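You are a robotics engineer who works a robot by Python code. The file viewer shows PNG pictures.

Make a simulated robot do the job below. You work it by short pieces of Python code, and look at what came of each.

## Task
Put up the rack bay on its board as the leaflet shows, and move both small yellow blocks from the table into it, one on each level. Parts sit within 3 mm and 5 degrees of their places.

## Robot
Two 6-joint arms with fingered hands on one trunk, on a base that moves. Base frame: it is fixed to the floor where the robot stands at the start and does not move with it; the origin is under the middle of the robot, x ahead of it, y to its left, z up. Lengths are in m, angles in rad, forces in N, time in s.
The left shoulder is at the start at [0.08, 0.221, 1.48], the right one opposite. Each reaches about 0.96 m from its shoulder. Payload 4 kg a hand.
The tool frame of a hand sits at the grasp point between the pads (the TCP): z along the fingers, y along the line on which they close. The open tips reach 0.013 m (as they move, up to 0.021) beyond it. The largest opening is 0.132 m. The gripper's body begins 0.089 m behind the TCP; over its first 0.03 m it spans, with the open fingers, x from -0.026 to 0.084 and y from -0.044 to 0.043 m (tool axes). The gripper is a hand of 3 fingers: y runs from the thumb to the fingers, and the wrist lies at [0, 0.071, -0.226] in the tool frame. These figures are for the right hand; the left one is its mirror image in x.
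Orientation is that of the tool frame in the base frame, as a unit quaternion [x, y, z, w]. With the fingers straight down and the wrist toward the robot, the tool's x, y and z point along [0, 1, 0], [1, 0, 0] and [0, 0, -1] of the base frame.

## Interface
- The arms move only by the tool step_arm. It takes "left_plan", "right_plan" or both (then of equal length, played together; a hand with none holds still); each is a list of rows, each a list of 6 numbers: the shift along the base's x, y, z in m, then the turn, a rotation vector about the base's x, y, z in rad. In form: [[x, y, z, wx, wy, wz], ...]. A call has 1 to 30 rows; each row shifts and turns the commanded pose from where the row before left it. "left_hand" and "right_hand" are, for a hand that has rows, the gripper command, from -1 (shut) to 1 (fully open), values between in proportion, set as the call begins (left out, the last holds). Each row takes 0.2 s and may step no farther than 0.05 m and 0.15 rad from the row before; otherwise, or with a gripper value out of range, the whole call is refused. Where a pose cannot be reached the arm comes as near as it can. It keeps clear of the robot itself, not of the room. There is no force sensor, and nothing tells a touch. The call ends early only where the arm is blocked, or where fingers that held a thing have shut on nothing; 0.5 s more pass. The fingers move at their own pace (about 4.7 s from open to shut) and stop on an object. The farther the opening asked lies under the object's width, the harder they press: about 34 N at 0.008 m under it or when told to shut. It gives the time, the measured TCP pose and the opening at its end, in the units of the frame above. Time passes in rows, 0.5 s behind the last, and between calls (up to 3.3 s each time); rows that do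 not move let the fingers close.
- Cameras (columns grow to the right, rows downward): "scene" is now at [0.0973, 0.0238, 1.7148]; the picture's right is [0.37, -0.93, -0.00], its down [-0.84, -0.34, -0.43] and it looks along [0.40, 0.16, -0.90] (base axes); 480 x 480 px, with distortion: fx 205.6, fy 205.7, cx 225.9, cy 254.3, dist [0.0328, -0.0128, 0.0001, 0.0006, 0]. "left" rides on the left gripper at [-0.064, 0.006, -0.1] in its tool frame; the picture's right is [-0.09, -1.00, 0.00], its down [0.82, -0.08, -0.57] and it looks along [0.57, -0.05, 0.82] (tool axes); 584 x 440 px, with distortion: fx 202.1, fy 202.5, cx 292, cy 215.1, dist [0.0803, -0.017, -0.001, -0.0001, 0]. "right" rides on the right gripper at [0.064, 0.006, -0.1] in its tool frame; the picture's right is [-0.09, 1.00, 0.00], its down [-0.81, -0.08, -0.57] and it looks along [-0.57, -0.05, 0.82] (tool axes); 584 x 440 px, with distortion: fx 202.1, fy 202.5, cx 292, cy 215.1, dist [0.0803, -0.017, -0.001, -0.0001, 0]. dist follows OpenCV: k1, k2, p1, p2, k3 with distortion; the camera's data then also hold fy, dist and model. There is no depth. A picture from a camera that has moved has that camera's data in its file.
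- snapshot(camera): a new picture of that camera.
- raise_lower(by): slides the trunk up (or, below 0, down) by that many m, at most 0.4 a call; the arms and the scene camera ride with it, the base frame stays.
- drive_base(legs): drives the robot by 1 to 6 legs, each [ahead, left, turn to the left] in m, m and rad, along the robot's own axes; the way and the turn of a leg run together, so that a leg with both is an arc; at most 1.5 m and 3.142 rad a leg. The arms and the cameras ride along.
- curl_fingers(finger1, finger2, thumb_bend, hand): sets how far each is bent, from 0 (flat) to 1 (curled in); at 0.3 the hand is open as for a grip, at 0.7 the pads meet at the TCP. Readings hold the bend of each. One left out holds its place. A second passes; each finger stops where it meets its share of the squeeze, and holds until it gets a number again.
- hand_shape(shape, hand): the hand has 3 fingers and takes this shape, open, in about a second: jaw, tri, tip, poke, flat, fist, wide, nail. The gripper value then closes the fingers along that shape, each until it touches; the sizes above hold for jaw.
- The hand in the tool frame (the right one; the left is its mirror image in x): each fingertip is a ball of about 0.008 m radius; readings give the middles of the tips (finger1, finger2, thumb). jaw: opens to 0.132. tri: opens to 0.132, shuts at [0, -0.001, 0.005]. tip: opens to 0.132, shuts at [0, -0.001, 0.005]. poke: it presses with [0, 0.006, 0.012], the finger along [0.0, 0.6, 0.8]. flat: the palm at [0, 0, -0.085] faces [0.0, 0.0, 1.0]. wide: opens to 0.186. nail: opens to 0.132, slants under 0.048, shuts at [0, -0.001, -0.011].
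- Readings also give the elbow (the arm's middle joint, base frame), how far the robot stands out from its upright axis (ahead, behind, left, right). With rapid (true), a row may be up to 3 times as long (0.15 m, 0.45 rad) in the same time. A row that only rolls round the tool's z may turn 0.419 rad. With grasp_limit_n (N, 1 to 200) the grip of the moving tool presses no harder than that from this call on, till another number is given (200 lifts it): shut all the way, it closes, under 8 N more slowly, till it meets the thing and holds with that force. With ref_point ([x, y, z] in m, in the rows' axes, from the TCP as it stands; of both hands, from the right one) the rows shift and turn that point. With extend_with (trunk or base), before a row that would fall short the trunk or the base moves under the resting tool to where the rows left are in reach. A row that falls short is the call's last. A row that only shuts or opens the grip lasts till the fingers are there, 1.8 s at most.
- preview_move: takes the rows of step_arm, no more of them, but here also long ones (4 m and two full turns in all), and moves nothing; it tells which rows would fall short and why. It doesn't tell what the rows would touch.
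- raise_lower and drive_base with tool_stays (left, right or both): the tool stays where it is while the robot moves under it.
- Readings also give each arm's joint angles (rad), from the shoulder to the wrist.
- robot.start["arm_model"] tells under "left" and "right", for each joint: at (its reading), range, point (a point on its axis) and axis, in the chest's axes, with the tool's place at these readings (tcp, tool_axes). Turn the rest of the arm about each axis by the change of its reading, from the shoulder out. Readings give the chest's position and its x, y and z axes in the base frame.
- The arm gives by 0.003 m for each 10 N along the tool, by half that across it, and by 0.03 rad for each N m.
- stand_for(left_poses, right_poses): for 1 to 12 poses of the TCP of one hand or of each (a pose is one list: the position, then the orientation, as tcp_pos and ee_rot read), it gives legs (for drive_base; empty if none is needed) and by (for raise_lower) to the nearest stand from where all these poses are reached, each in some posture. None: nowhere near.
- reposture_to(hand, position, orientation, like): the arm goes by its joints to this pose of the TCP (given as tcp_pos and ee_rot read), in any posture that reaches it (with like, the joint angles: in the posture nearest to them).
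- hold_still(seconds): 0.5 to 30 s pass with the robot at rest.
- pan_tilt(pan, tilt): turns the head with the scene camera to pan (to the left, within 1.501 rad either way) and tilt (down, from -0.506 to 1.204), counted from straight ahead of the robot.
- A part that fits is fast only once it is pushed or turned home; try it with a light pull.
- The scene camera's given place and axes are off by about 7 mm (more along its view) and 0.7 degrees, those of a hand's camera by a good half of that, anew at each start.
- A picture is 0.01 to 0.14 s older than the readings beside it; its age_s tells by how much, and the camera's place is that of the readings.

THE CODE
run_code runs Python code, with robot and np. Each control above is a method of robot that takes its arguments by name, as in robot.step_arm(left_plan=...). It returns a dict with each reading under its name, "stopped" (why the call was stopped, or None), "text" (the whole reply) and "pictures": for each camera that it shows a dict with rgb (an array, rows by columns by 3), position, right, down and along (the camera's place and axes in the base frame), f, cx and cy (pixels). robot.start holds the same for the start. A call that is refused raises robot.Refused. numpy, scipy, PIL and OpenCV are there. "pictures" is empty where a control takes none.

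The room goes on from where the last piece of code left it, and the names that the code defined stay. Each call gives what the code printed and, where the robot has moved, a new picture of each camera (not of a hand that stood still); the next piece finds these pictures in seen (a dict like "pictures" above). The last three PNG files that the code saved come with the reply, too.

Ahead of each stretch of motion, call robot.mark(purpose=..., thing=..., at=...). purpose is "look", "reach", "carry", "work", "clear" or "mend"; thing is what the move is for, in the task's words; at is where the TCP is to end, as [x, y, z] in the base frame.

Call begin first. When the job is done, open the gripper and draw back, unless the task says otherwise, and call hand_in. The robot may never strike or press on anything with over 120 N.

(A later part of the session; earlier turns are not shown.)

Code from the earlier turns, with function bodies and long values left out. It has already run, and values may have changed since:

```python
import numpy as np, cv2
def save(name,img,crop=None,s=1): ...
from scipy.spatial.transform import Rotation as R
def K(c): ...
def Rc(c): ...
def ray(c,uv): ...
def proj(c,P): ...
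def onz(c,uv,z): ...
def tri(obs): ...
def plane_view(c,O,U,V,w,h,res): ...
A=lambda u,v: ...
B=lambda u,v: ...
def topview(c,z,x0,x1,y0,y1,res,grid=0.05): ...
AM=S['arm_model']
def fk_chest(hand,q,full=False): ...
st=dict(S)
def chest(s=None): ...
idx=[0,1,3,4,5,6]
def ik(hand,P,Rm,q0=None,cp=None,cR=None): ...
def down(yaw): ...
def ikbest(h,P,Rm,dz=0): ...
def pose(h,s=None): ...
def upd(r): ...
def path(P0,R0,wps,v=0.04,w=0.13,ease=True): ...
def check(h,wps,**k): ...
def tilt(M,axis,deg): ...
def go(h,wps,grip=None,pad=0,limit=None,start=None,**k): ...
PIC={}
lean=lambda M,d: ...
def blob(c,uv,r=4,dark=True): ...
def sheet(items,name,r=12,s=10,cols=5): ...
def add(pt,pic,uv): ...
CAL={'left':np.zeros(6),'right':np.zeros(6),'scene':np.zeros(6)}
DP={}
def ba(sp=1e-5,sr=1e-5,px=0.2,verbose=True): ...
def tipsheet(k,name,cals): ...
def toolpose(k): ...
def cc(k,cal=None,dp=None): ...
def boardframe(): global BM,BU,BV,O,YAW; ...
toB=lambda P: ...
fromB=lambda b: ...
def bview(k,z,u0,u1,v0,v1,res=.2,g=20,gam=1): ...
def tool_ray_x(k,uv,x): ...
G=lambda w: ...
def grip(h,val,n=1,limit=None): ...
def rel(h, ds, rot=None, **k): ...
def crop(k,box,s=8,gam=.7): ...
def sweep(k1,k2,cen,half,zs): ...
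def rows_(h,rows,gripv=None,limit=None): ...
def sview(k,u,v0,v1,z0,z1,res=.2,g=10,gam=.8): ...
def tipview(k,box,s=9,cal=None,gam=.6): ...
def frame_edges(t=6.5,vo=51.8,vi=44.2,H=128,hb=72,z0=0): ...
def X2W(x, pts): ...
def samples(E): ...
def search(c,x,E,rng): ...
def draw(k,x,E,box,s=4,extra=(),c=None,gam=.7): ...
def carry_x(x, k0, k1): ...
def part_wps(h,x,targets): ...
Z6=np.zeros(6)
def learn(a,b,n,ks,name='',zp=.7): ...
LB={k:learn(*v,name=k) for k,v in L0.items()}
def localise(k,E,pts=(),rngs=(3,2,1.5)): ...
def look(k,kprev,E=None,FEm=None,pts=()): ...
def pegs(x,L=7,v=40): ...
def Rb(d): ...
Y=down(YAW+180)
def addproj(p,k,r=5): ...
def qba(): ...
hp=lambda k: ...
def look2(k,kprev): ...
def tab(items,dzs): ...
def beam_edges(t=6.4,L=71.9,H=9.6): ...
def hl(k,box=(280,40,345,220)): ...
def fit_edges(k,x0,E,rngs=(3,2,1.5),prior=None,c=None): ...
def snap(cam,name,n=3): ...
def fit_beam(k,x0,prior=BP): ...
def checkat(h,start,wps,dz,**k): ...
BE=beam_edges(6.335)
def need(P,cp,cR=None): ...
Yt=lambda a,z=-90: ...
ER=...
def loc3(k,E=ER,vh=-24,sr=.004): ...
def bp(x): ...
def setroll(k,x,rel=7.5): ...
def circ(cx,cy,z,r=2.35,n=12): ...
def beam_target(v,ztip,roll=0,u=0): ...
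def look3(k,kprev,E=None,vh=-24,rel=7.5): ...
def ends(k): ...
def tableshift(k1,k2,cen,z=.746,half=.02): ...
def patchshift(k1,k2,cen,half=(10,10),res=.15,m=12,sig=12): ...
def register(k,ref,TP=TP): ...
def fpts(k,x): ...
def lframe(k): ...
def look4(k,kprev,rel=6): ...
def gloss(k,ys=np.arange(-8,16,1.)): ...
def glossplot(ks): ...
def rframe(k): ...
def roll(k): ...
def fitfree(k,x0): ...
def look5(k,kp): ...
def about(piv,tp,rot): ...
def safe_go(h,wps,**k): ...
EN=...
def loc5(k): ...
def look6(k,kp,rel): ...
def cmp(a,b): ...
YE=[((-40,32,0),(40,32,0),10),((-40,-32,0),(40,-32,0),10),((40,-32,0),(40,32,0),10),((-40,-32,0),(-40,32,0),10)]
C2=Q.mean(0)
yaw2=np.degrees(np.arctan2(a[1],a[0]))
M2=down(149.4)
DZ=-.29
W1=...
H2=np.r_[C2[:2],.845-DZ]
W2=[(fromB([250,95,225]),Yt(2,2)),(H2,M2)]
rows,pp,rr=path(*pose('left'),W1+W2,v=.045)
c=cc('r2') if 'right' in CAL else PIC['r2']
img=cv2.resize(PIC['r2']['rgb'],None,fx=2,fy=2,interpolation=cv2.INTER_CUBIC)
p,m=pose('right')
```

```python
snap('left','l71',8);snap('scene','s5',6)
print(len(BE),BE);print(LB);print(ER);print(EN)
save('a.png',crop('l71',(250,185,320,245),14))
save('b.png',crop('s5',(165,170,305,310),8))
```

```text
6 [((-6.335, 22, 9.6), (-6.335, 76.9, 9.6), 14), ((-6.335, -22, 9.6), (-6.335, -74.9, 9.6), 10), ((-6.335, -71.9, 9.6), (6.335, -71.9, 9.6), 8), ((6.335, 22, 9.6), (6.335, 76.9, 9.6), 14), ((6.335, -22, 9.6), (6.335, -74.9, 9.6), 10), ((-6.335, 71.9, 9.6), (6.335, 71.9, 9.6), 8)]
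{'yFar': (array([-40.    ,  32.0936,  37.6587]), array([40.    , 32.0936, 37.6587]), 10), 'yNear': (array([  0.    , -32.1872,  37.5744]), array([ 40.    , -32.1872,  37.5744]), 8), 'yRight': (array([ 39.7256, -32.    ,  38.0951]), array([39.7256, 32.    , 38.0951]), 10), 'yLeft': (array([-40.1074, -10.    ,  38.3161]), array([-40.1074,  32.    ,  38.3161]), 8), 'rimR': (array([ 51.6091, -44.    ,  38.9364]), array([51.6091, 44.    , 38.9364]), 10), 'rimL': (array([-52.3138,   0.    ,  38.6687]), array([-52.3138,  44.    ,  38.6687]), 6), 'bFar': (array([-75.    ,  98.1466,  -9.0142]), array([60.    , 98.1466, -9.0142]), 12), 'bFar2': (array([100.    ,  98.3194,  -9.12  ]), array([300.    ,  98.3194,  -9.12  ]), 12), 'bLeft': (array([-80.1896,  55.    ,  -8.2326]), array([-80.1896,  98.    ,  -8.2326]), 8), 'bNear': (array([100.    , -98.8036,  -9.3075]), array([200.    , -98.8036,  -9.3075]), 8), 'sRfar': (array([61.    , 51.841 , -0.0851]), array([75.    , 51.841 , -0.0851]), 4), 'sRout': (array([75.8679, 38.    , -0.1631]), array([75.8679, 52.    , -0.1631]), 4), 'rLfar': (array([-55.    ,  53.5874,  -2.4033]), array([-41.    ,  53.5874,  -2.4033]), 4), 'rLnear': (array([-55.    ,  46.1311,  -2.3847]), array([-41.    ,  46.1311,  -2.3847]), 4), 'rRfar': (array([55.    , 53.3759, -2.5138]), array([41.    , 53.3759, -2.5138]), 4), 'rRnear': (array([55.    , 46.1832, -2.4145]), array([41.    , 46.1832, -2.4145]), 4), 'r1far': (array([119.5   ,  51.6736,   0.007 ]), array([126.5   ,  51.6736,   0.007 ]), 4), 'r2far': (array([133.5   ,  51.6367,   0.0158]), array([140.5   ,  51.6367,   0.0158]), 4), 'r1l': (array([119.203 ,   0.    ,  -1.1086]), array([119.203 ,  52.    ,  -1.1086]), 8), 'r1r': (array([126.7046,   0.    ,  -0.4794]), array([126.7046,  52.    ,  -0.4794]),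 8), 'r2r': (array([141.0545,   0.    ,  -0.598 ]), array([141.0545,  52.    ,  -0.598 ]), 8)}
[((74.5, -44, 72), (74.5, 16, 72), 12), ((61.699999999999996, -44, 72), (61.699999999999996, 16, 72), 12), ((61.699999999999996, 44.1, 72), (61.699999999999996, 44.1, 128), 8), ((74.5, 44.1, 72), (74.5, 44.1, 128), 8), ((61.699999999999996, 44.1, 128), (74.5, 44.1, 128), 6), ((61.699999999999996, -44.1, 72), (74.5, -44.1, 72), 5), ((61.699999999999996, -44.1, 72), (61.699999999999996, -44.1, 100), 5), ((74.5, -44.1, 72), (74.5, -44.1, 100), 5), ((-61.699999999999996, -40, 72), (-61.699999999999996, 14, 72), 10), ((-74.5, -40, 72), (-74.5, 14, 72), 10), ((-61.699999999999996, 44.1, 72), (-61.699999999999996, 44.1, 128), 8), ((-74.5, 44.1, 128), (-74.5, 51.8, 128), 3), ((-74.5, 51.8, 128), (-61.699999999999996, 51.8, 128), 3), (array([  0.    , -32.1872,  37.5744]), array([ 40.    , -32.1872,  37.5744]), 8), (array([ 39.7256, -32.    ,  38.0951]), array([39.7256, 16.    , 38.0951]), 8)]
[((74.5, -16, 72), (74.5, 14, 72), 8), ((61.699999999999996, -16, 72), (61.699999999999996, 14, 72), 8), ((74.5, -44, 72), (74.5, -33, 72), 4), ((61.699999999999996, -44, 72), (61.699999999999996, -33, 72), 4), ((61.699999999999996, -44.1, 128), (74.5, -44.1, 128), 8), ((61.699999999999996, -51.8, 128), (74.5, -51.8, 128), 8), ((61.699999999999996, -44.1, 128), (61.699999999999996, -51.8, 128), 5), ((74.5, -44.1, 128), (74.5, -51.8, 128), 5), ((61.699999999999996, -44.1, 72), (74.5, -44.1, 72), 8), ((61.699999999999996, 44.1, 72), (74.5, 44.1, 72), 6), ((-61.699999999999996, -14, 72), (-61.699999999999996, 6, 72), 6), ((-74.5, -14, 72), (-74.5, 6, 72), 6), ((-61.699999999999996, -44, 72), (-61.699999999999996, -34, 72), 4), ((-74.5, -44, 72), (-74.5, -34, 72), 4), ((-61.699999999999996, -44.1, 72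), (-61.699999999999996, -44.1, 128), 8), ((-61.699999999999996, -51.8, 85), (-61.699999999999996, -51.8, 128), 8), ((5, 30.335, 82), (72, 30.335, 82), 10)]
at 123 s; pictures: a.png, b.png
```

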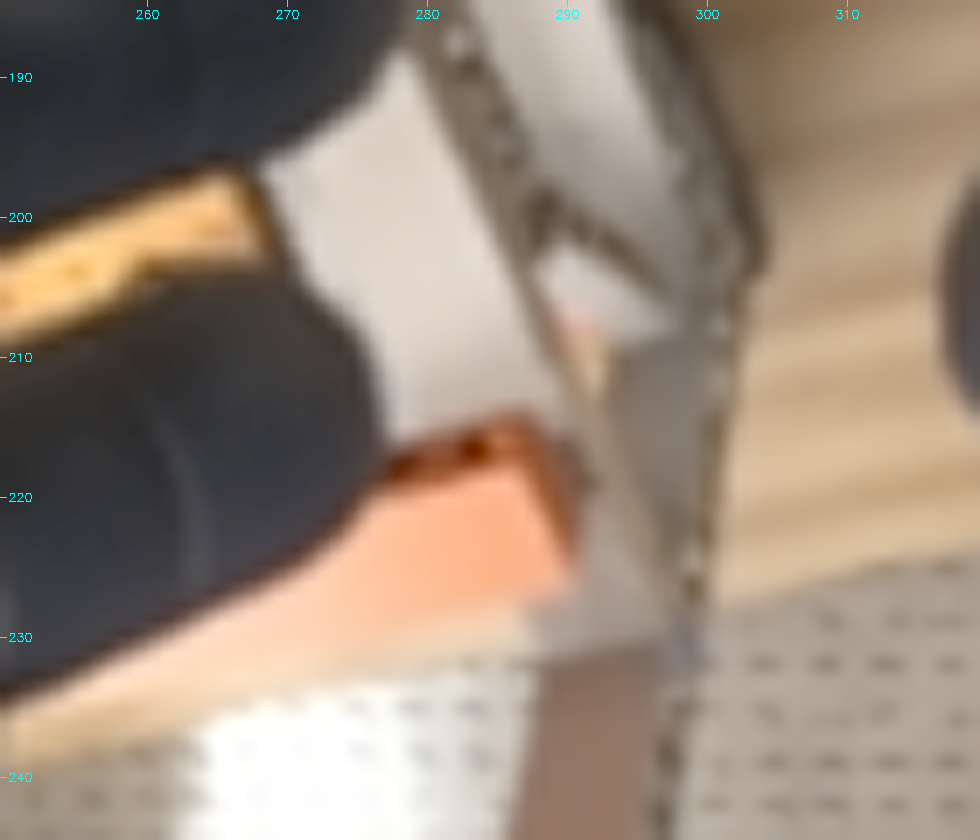

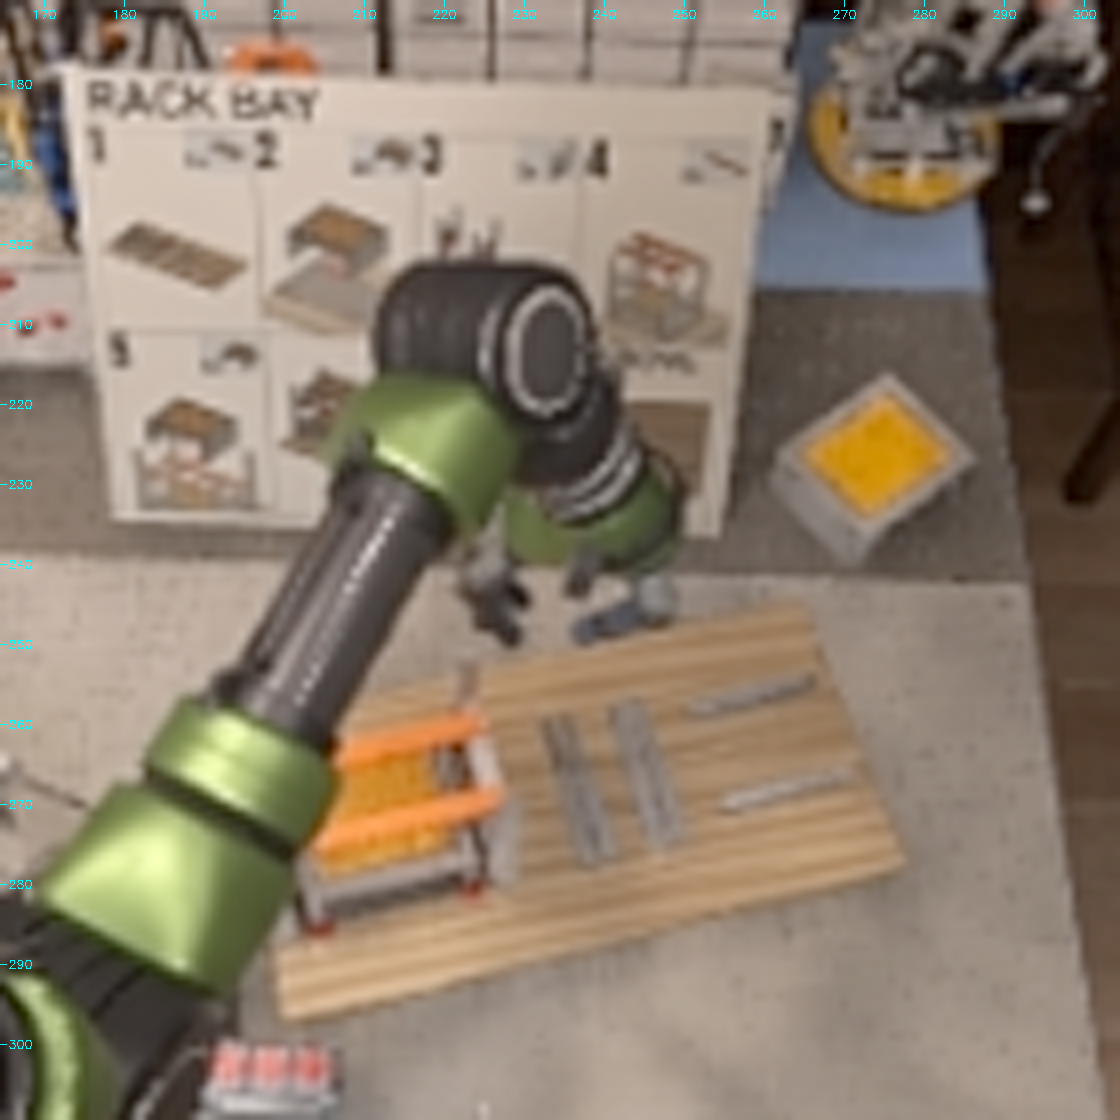

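```python
E71=[LB[k] for k in ('bFar','bFar2','bNear','r1far','r2far','r1l','r1r','r2r')]+[EN[i] for i in (4,5,6,7,8)]+[((61.7,-44.1,75),(61.7,-44.1,125),8),((61.7,-44,72),(61.7,-36,72),3)]
loc3('l71',E71,0)
NB=[((62,-17.665,81.6),(71.9,-17.665,81.6),6),((62,-17.665,72),(71.9,-17.665,72),6),((40,-30.335,81.6),(71.9,-30.335,81.6),10),((71.9,-17.665,81.6),(71.9,-30.335,81.6),6),((71.9,-17.665,72),(71.9,-30.335,72),4)]
save('a.png',draw('l71',Z6,E71+NB,np.array((255,200,315,280)),13))
x=fit_edges('l71',Z6,NB[:4],prior=[.01,100,.01,100,100,100])
```

```text
l71 dp [-1.66  0.31 -0.82] [-6.5 -2.2  5.6] rms 0.24
l71 pose [ 0.21 -0.    0.38 -0.    0.   -0.  ] moved [ 0.21 -0.    0.38 -0.    0.   -0.  ] sd [0.17 0.   0.17 0.   0.   0.  ] rms 0.18 n 28 / 28
at 123 s; pictures: a.png
```

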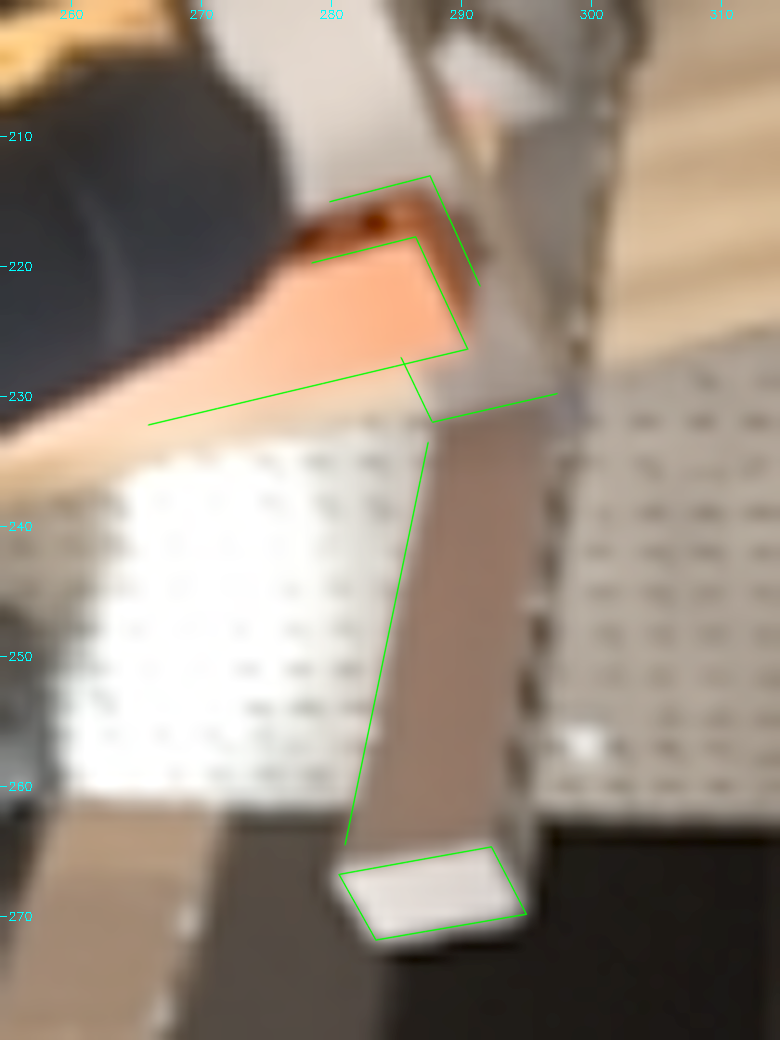

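```python
rows,pp,rr=path(*pose('left'),W2,v=.045)
n=len(rows)
p,m=pose('right');sh=np.array([.085,-.221,0]);ang=-.085
wt=np.ones(n);wt[0]=wt[-1]=.5;ts=np.r_[0,np.cumsum(wt)]/wt.sum()
pr=np.array([sh+R.from_rotvec([0,0,ang*t]).apply(p-sh) for t in ts])
rrows=[list(pr[i+1]-pr[i])+[0,0,ang*(ts[i+1]-ts[i])] for i in range(n)]
tx=robot.preview_move(left_plan=rows.tolist(),right_plan=rrows)['text'];print(tx[:600],pr[-1])
```

```text
every row is in reach
left fingertips at the last pose, as now bent (base frame): [[0.787, 0.011, 1.129], [0.775, -0.01, 1.129], [0.816, -0.02, 1.13]]
right fingertips at the last pose, as now bent (base frame): [[0.735, -0.284, 0.982], [0.733, -0.308, 0.982], [0.586, -0.284, 0.983]] [ 0.664  -0.2903  0.9853]
at 123 s; pictures: scene
```

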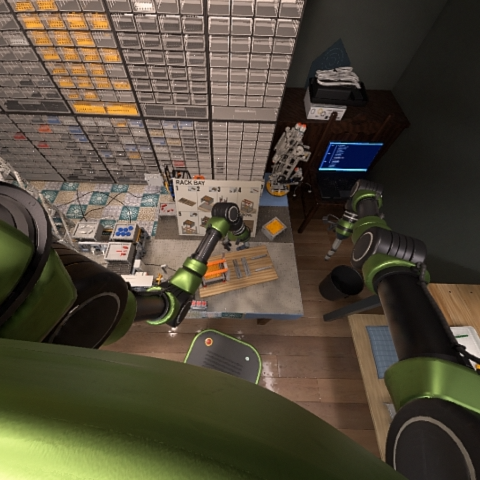

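```python
robot.mark(purpose='reach',thing='second small yellow block',at=[float(C2[0]),float(C2[1]),.785])
r=upd(robot.step_arm(left_plan=rows.tolist(),right_plan=rrows,left_hand=G(.126)))
print(r['stopped'],pose('left')[0],pose('right')[0],st['left_gripper_width'],st['left_joint angles'],chest()[0],st['time_s'])
snap('left','l72',5);snap('scene','s6');save('a.png',PIC['l72']['rgb'],None,2);save('b.png',PIC['s6']['rgb'],None,2.5)
```

```text
None [ 0.7976 -0.0095  1.1338] [ 0.6665 -0.2915  0.9844] 0.126 [-0.29, 1.011, 0.0, 0.73, 0.173, -1.065, 2.873] [ 0.0058 -0.0013  1.5091] 126.6
at 127 s; pictures: scene, right, left, a.png, b.png
```

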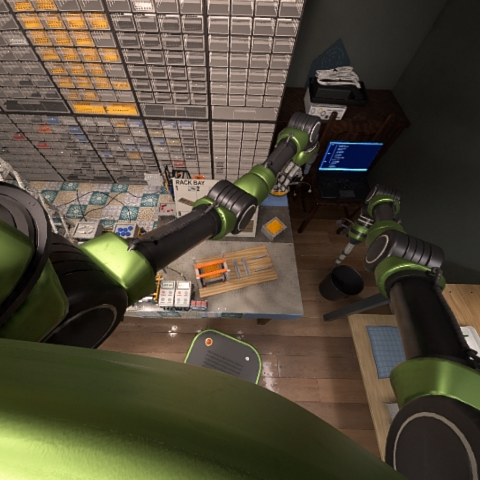

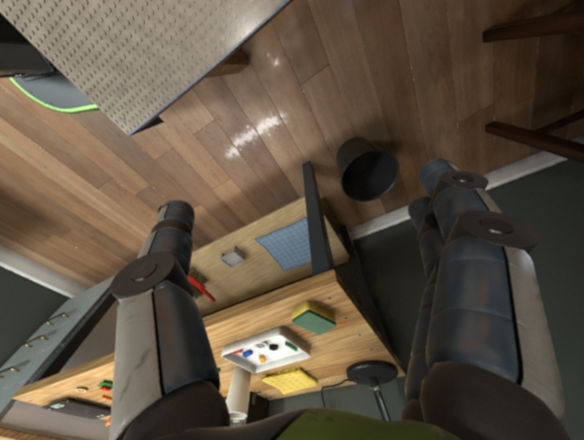

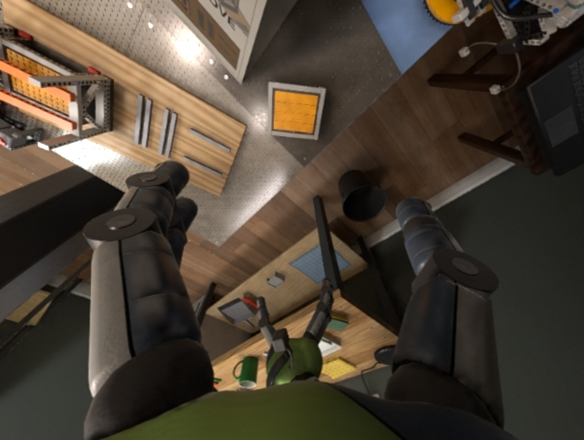

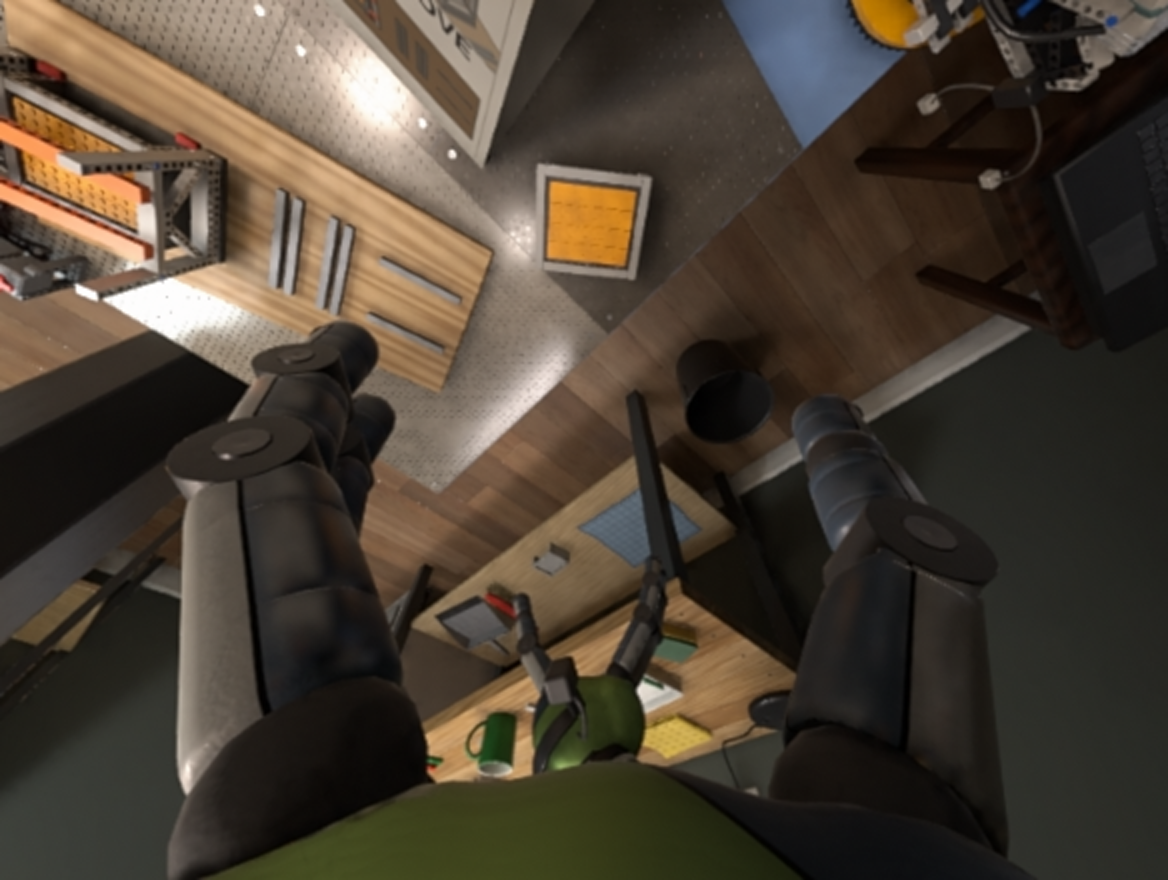

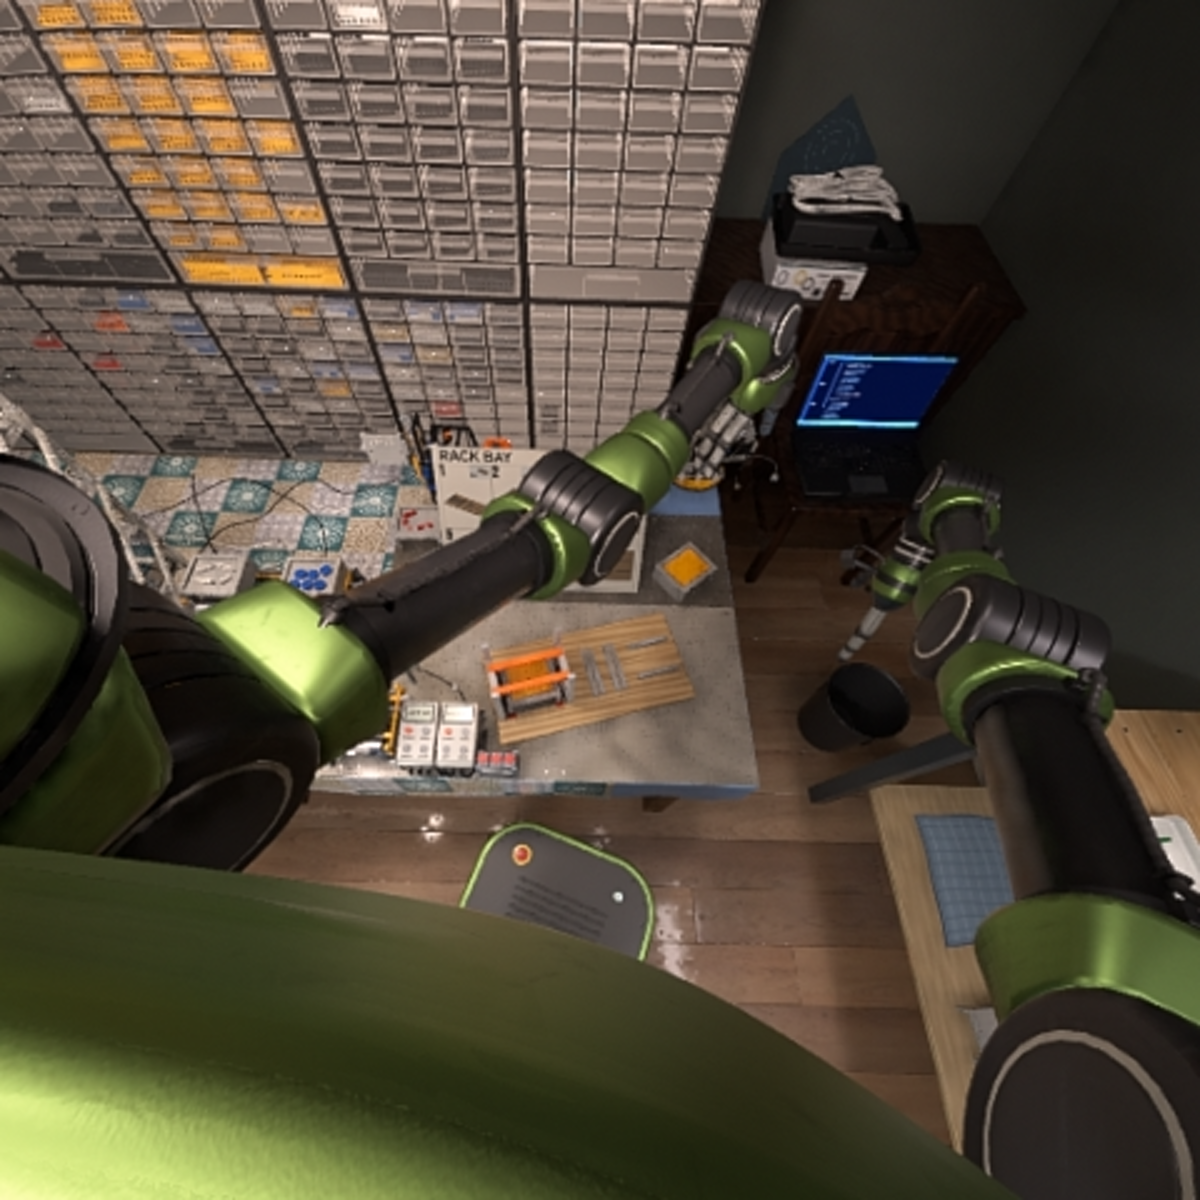

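```python
cl,cs=cc('l72'),cc('s5')
print(YE)
x2=fit_edges('l72',np.r_[toB(np.r_[C2[:2],.7935]),0,0,yaw2-YAW],YE,rngs=(5,3,2,1.5),prior=[.01,.01,.5,5,5,.01])
print(fromB(x2[:3]),x2[5]+YAW, st['left_elbow'],st['right_elbow'])
save('a.png',draw('l72',x2,YE,np.array((220,0,380,160)),6))
```

```text
(obs)
[((-40, 32, 0), (40, 32, 0), 10), ((-40, -32, 0), (40, -32, 0), 10), ((40, -32, 0), (40, 32, 0), 10), ((-40, -32, 0), (-40, 32, 0), 10)]
l72 pose [392.91 176.48  26.19   0.     0.    22.94] moved [ 0.37  1.69 -0.24  0.    0.   -0.25] sd [0.13 0.13 0.52 0.06 0.06 0.3 ] rms 0.08 n 40 / 40
[ 0.7992 -0.0092  0.7933] -30.86997034980038 [0.4039, 0.1268, 1.3434] [0.4116, -0.2575, 1.3392]
at 127 s; pictures: a.png
```

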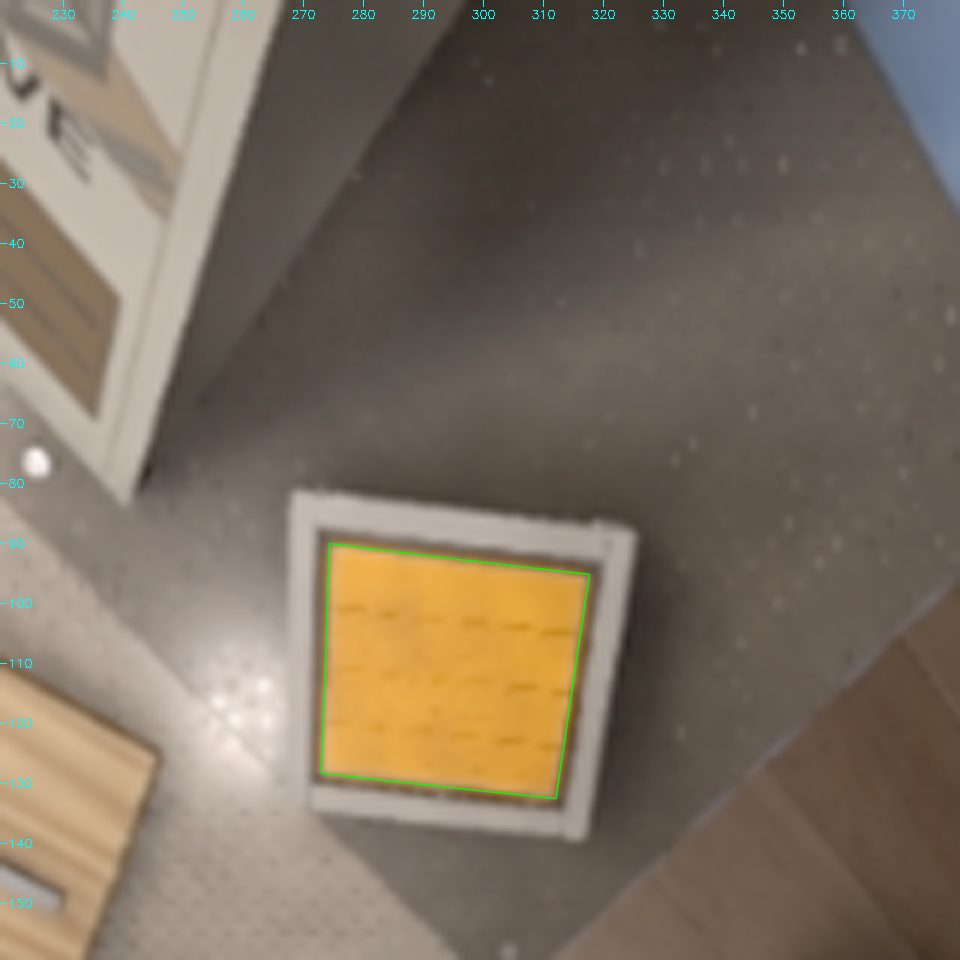

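```python
T=lambda P:(M2.T@(np.array(P)-np.r_[.7992,-.0092,.785])*1e3).round(0)
P,e=tri([(cl,np.array([464,51.5])),(cs,np.array([294,195.]))]);print('wire end',P,e,T(P))
P,e=tri([(cl,np.array([241,83.5])),(cs,np.array([254.5,236.5]))]);print('leaflet corner',P,e,T(P))
# leaflet right edge as the meet of two planes
n1=np.cross(ray(cl,np.array([241.5,83.])),ray(cl,np.array([266.,0.])));n1/=np.linalg.norm(n1)
for uv in ([254.5,236.5],[256,222],[257.5,208],[259,194],[260.3,180.5]):
    d=ray(cs,np.array(uv));P=cs['position']+d*((cl['position']-cs['position'])@n1)/(d@n1);print(P.round(3),T(P))
```

```text
wire end [ 1.1057 -0.0496  0.7353] [array([-6.6, -7.1]), array([ 2.9, -0.9])] [-121. -284.   50.]
leaflet corner [0.7174 0.0875 0.7285] [array([-3.7, -6.7]), array([2. , 0.7])] [-42. 120.  56.]
[0.744 0.103 0.686] [-68. 105.  99.]
[0.788 0.119 0.767] [-105.   75.   18.]
[0.827 0.134 0.84 ] [-137.   49.  -55.]
[0.863 0.147 0.906] [-167.   25. -121.]
[0.896 0.16  0.965] [-195.    3. -180.]
at 127 s; pictures: none, as the robot has not moved
```

```python
print(CAL,[k for k in PIC if k[0]=='s'],{k:v for k,v in DP.items() if k[0]=='s'})
for k in [k for k in PIC if k[0]=='s']:
    c=cc(k);print(k,c['position'],c['along'],proj(c,np.array([.7992,-.0092,.7935])),proj(PIC[k],np.array([.7992,-.0092,.7935])),proj(c,fromB([0,0,38])))
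print(onz(cl,np.array([241,83.5]),.746),T(onz(cl,np.array([241,83.5]),.746)))
```

```text
{'left': array([-0.0019, -0.0005, -0.0012,  0.0069, -0.0026,  0.0061]), 'right': array([0., 0., 0., 0., 0., 0.]), 'scene': array([0., 0., 0., 0., 0., 0.])} ['s0', 's1', 's2', 's3', 's4', 's5', 's6'] {}
s0 [0.0973 0.0238 1.7148] [ 0.4025  0.164  -0.9006] [[280.8264 221.6771]] [[280.8264 221.6771]] [[216.9211 267.177 ]]
s1 [0.0958 0.0244 1.7141] [ 0.4033  0.1637 -0.9003] [[280.9196 221.5799]] [[280.9196 221.5799]] [[217.0357 267.0309]]
s2 [0.0959 0.0246 1.7141] [ 0.4033  0.1636 -0.9003] [[280.934  221.6009]] [[280.934  221.6009]] [[217.0462 267.0525]]
s3 [0.0955 0.0244 1.7452] [ 0.4035  0.1637 -0.9002] [[279.5513 224.867 ]] [[279.5513 224.867 ]] [[217.2951 269.4353]]
s4 [0.0955 0.0244 1.7452] [ 0.4035  0.1637 -0.9002] [[279.5513 224.867 ]] [[279.5513 224.867 ]] [[217.2951 269.4353]]
s5 [0.0963 0.0242 1.7451] [ 0.4031  0.1638 -0.9004] [[279.5376 224.8638]] [[279.5376 224.8638]] [[217.2476 269.4698]]
s6 [0.0981 0.0232 1.7444] [ 0.4022  0.1643 -0.9007] [[279.4724 224.8129]] [[279.4724 224.8129]] [[217.0832 269.5219]]
[0.7215 0.0746 0.746 ] [-33. 109.  39.]
at 127 s; pictures: none, as the robot has not moved
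```

```python
off=proj(cs,onz(cl,np.array([241,83.5]),.746))[0]-[254.5,236.5];print(off)
P,e=tri([(cl,np.array([464,51.5])),(cs,np.array([294,195.])+off)]);print('wire end',P,e,T(P))
for uv in ([254.5,236.5],[255.2,229],[256,222],[257.5,208],[259,194],[260.3,180.5]):
    d=ray(cs,np.array(uv)+off);P=cs['position']+d*((cl['position']-cs['position'])@n1)/(d@n1);print(P.round(3),T(P))
```

```text
[ 4.8394 -0.7566]
wire end [ 1.1191 -0.0647  0.7278] [array([-1. , -1.4]), array([ 0.5, -0.1])] [-115. -304.   57.]
[0.722 0.075 0.745] [-33. 109.  40.]
[0.745 0.084 0.784] [-53.  94.   1.]
[0.765 0.092 0.82 ] [-69.  81. -35.]
[0.803 0.106 0.886] [-101.   55. -101.]
[0.838 0.12  0.948] [-131.   32. -163.]
[0.871 0.133 1.002] [-159.   11. -217.]
at 127 s; pictures: none, as the robot has not moved
```

```python
r=upd(robot.raise_lower(by=-.295));print(r['stopped'],r['text'][:300])
print(pose('left')[0],pose('right')[0],chest()[0],st['left_joint angles'])
snap('left','l73',5)
x2=fit_edges('l73',x2,YE,rngs=(8,4,2,1.5),prior=[.01,.01,.1,1,1,.01])
print(fromB(x2[:3]),x2[5]+YAW,toolpose('l73'))
save('a.png',draw('l73',x2,YE,np.array((0,0,584,440)),2))
```

```text
None time_s: 130.4
left_tcp_pos: [0.7994, -0.009, 0.8393]
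left_ee_rot: [-0.499, 0.867, 0.002, -0.001]
left_gripper_width: 0.126
left_shape: jaw
left_bend: [0.32, 0.32, 0.32]
left_fingertips: [[-0.0122, 0.0709, 0.005], [0.0126, 0.0705, 0.0049], [-0.0004, -0.0714, 0.0045]]
left_joint angles: [-0.288, 1.014
[ 0.7994 -0.009   0.8393] [ 0.6632 -0.2909  0.6894] [ 0.0046 -0.      1.215 ] [-0.288, 1.014, 0.0, 0.723, 0.175, -1.061, 2.871]
l73 pose [394.56 177.18  24.94  -0.13  -0.    22.78] moved [ 1.79  0.01 -1.25 -0.13  0.02 -0.16] sd [0.07 0.08 0.18 0.2  0.27 0.14] rms 0.07 n 40 / 40
[ 0.8007 -0.0101  0.792 ] -31.028014637615875 (array([ 0.7989, -0.0086,  0.8396]), array([[-0.5022, -0.8647, -0.0041],
       [-0.8647,  0.5022,  0.0015],
       [ 0.0008,  0.0043, -1.    ]]))
at 130 s; pictures: scene, right, left, a.png
```

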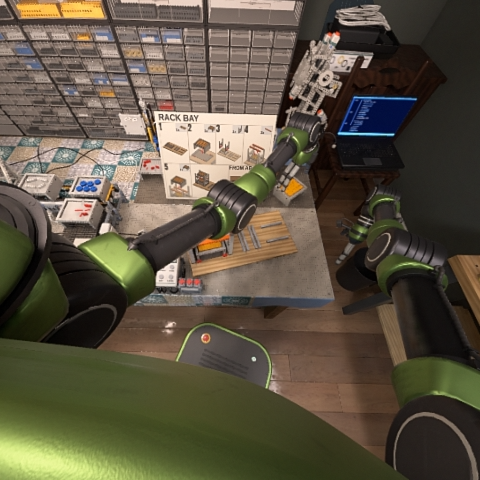

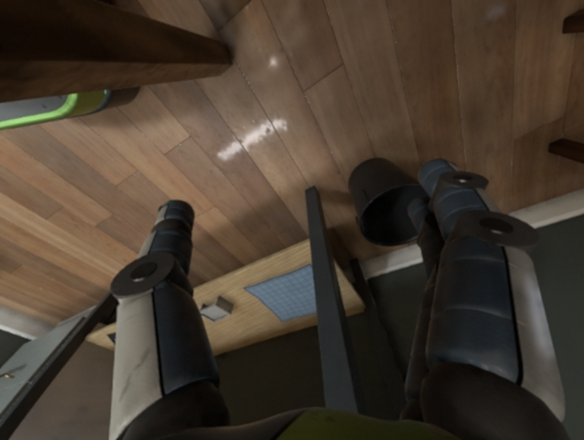

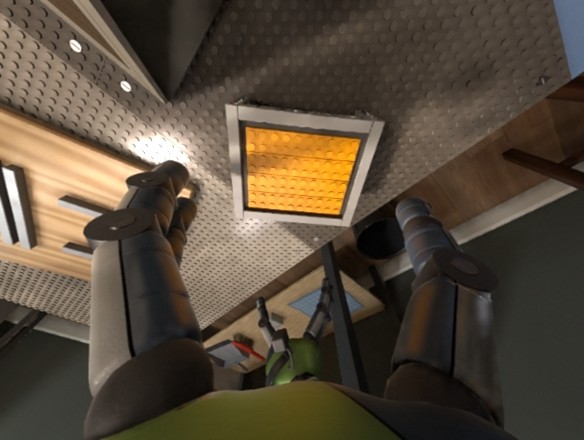

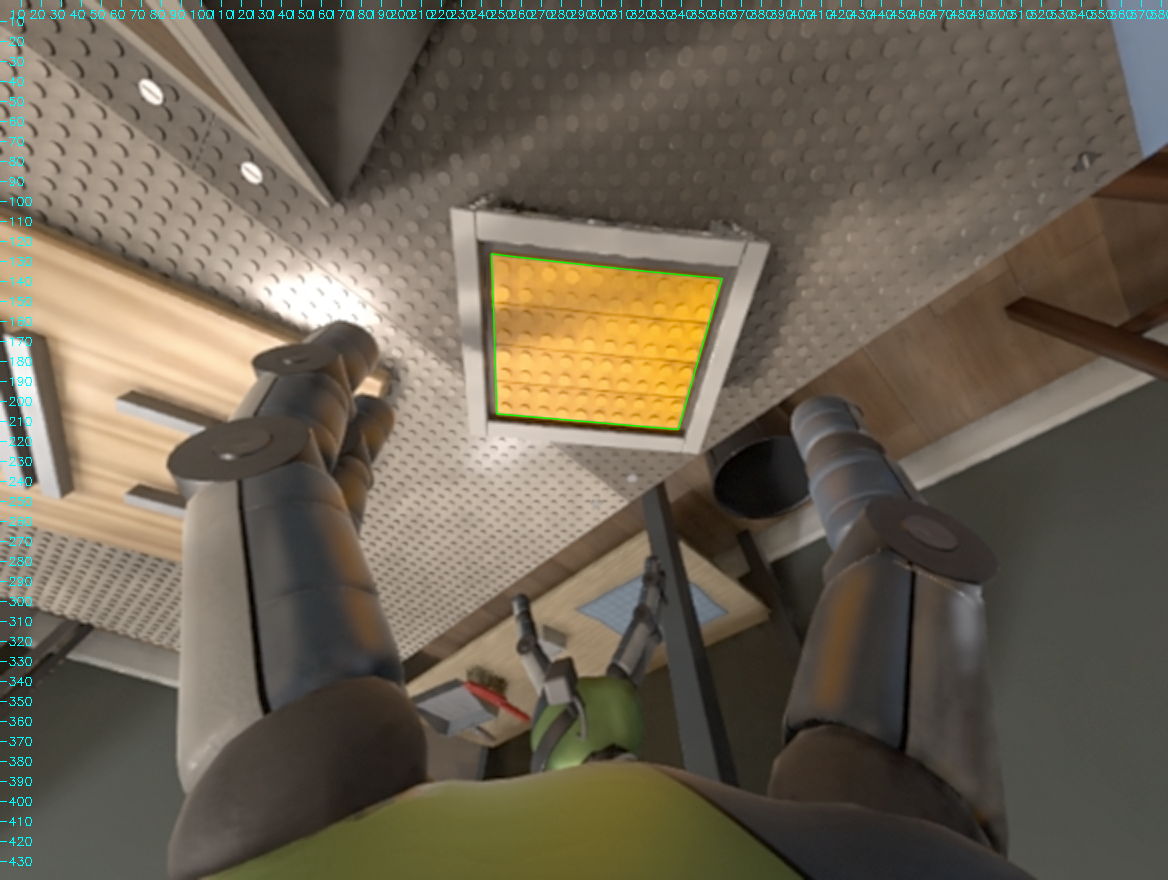

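```python
Pb=fromB(x2[:3]);tp,tm=toolpose('l73');p,m=pose('left')
Mg=down(x2[5]+YAW+180)
Pg=np.r_[Pb[:2],Pb[2]-.008]
robot.mark(purpose='reach',thing='second small yellow block',at=Pg.round(4).tolist())
rows,pp,rr=path(tp,tm,[(Pg,Mg)],v=.02);print(robot.preview_move(left_plan=rows.tolist())['text'][:60])
go('left',[(Pg,Mg)],start=(tp,tm),v=.02)
snap('left','l74',5)
x3=fit_edges('l74',x2,YE,rngs=(8,4,2,1.5),prior=[.01,.01,.1,1,1,.01])
def inhand(k,x):
    p,m=toolpose(k);Mb=BM@R.from_rotvec(np.radians(x[3:])).as_matrix()
    return (m.T@(fromB(x[:3])-p)*1e3).round(2),np.degrees(R.from_matrix(m.T@Mb@(Y.T@BM).T).as_rotvec()).round(2)
print(inhand('l74',x3),chest()[0],st['left_joint angles'])
save('a.png',draw('l74',x3,YE,np.array((0,0,584,440)),2))
```

```text
every row is in reach
left fingertips at the last pose, as n
left at [ 0.7998 -0.0111  0.7837] err mm [-0.9 -1.  -0.3] rot deg [-0.04 -0.16 -0.15] w 0.126 t 131.8
l74 pose [394.4  176.35  25.17  -0.25  -0.03  22.68] moved [-0.47 -0.71  0.23 -0.12 -0.   -0.1 ] sd [0.08 0.06 0.1  0.13 0.22 0.12] rms 0.2 n 40 / 40
(array([-0.34, -0.15, -8.82]), array([-0.13,  0.31, -0.02])) [ 0.0047 -0.      1.2149] [-0.29, 1.035, 0.0, 0.515, 0.213, -0.874, 2.805]
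at 132 s; pictures: scene, left, a.png
```

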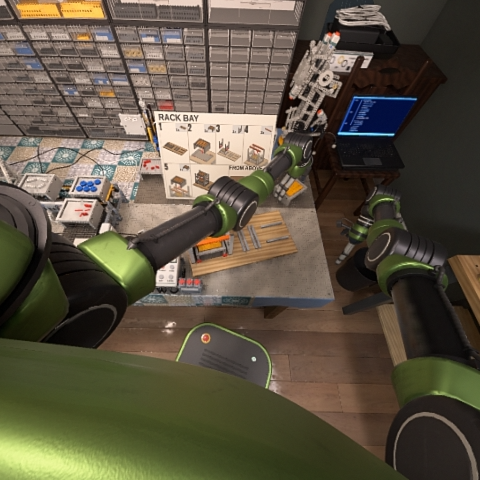

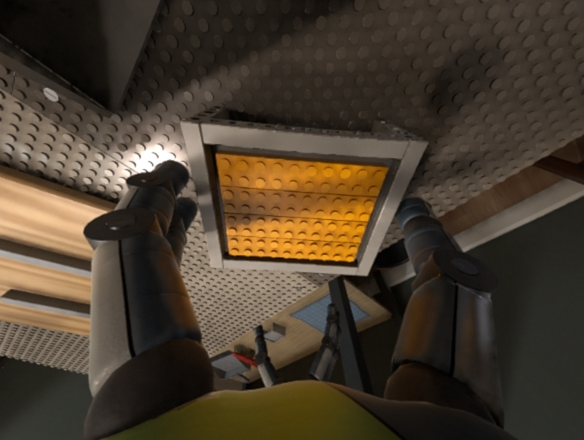

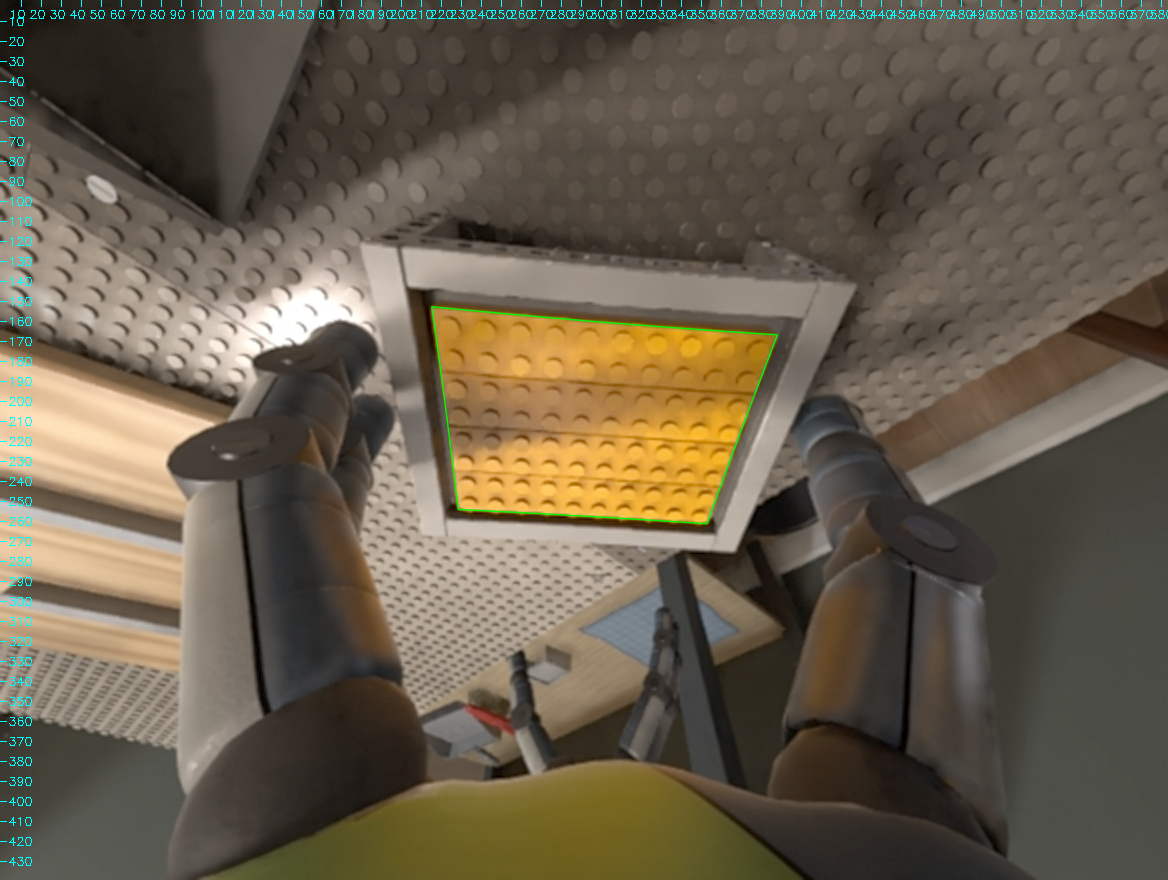

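```python
grip('left',-1,1,15)
snap('left','l75',5)
x4=fit_edges('l75',x3,YE,rngs=(8,4,2,1.5),prior=[.01,.01,.1,.3,.3,.01])
print(inhand('l75',x4),st['left_gripper_width'])
save('a.png',draw('l75',x4,YE,np.array((0,0,584,440)),2))
# which trunk height serves the rack
for dz in (.14,.16,.18,.2,.22,.25,.29):
    print(dz,*[ (lambda q,e:f"{q[idx].round(2)} {e*1e3:.1f}")(*ik('left',fromB([0,0,z]),Y,[0,0,0,1.7,.5,-1.6,2.3],chest()[0]+[0,0,dz])) for z in (120,150,180,220)],sep=' | ')
```

```text
None [ 0.8    -0.0112  0.7836] w 0.0989 [[-0.0124, 0.0579, 0.0054], [0.0125, 0.0578, 0.0054], [-0.0006, -0.0579, 0.0036]] [0.4, 0.4, 0.4] 134.0
l75 pose [394.68 176.51  25.39  -0.2   -0.04  22.88] moved [ 0.32  0.04  0.22  0.04 -0.02  0.2 ] sd [0.09 0.07 0.1  0.14 0.3  0.13] rms 0.18 n 40 / 40
(array([-0.34, -0.28, -9.16]), array([-0.06,  0.3 , -0.22])) 0.0989
0.14 | [ 0.13 -0.13  2.21  0.6  -1.68  2.27] 0.0 | [ 0.13 -0.09  2.27  0.61 -1.76  2.32] 0.0 | [ 0.13 -0.04  2.32  0.62 -1.84  2.38] 0.0 | [ 0.13  0.04  2.38  0.65 -1.95  2.47] 0.0
0.16 | [ 0.13 -0.15  2.17  0.6  -1.62  2.23] 0.0 | [ 0.13 -0.12  2.23  0.6  -1.7   2.28] 0.0 | [ 0.13 -0.07  2.29  0.61 -1.78  2.34] 0.0 | [ 0.13 -0.    2.35  0.64 -1.89  2.42] 0.0
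0.18 | [ 0.13 -0.17  2.12  0.6  -1.57  2.19] 0.0 | [ 0.13 -0.14  2.19  0.6  -1.65  2.25] 0.0 | [ 0.13 -0.1   2.25  0.61 -1.73  2.3 ] 0.0 | [ 0.13 -0.04  2.32  0.62 -1.84  2.38] 0.0
0.2 | [ 0.13 -0.18  2.08  0.6  -1.52  2.16] 0.0 | [ 0.13 -0.16  2.15  0.6  -1.6   2.21] 0.0 | [ 0.13 -0.13  2.21  0.6  -1.68  2.27] 0.0 | [ 0.13 -0.07  2.29  0.61 -1.78  2.34] 0.0
0.22 | [ 0.13 -0.19  2.03  0.6  -1.47  2.13] 0.0 | [ 0.13 -0.17  2.1   0.6  -1.55  2.18] 0.0 | [ 0.13 -0.15  2.17  0.6  -1.62  2.23] 0.0 | [ 0.13 -0.1   2.25  0.61 -1.73  2.3 ] 0.0
0.25 | [ 0.13 -0.2   1.95  0.61 -1.4   2.08] 0.0 | [ 0.13 -0.19  2.03  0.6  -1.47  2.13] 0.0 | [ 0.13 -0.17  2.1   0.6  -1.55  2.18] 0.0 | [ 0.13 -0.14  2.19  0.6  -1.65  2.25] 0.0
0.29 | [ 0.13 -0.2   1.83  0.62 -1.3   2.01] 0.0 | [ 0.13 -0.2   1.92  0.61 -1.38  2.06] 0.0 | [ 0.13 -0.19  2.    0.6  -1.45  2.11] 0.0 | [ 0.13 -0.17  2.1   0.6  -1.55  2.18] 0.0
at 134 s; pictures: scene, left, a.png
```

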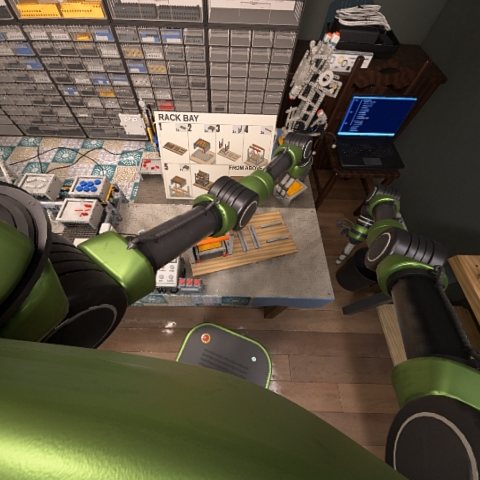

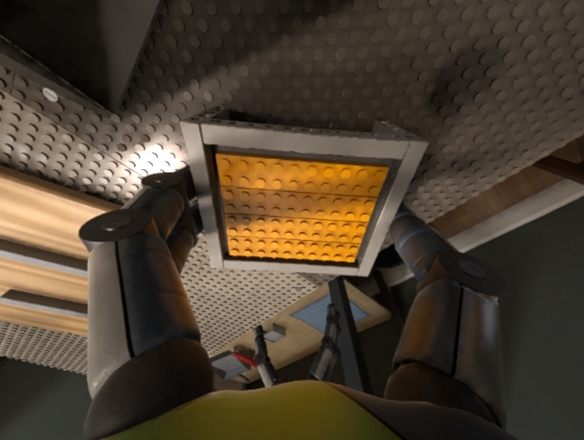

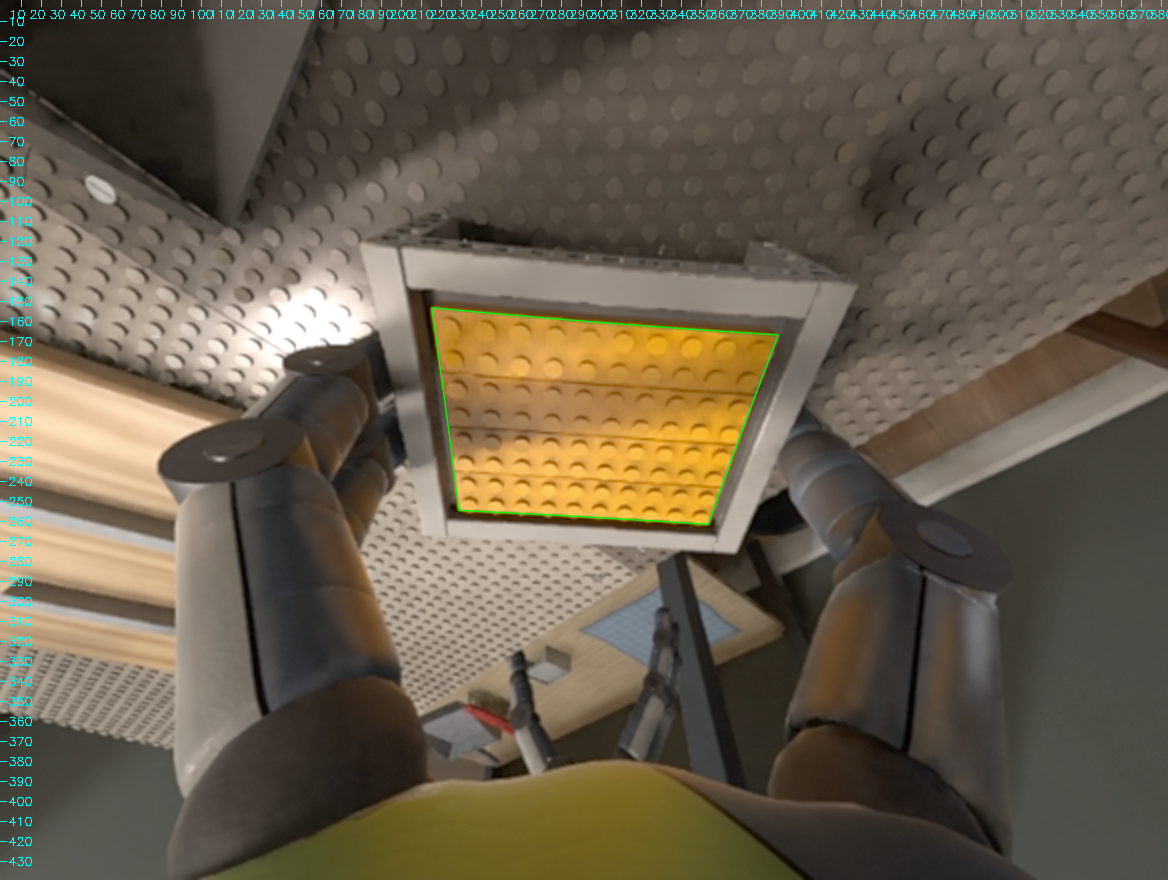

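```python
robot.mark(purpose='carry',thing='second small yellow block',at=fromB([0,0,120.5]).round(4).tolist())
r=upd(robot.raise_lower(by=.19));print(r['stopped'],pose('left')[0],chest()[0],st['left_gripper_width'],st['time_s'])
snap('left','l76',5)
x5=fit_edges('l76',carry_x(x4,'l75','l76'),YE,rngs=(8,4,2,1.5),prior=[.01,.01,.1,.3,.3,.01])
print(inhand('l76',x5))
save('a.png',draw('l76',x5,YE,np.array((0,0,584,440)),2))
```

```text
None [ 0.8003 -0.0115  0.9732] [ 0.0059 -0.0016  1.4046] 0.0989 136.8
l76 pose [394.93 176.26 215.15  -0.25  -0.05  22.81] moved [ 0.01  0.03  0.03 -0.01  0.02 -0.03] sd [0.09 0.07 0.1  0.14 0.3  0.14] rms 0.17 n 40 / 40
(array([-0.37, -0.29, -9.2 ]), array([-0.08,  0.31, -0.19]))
at 137 s; pictures: scene, right, left, a.png
```

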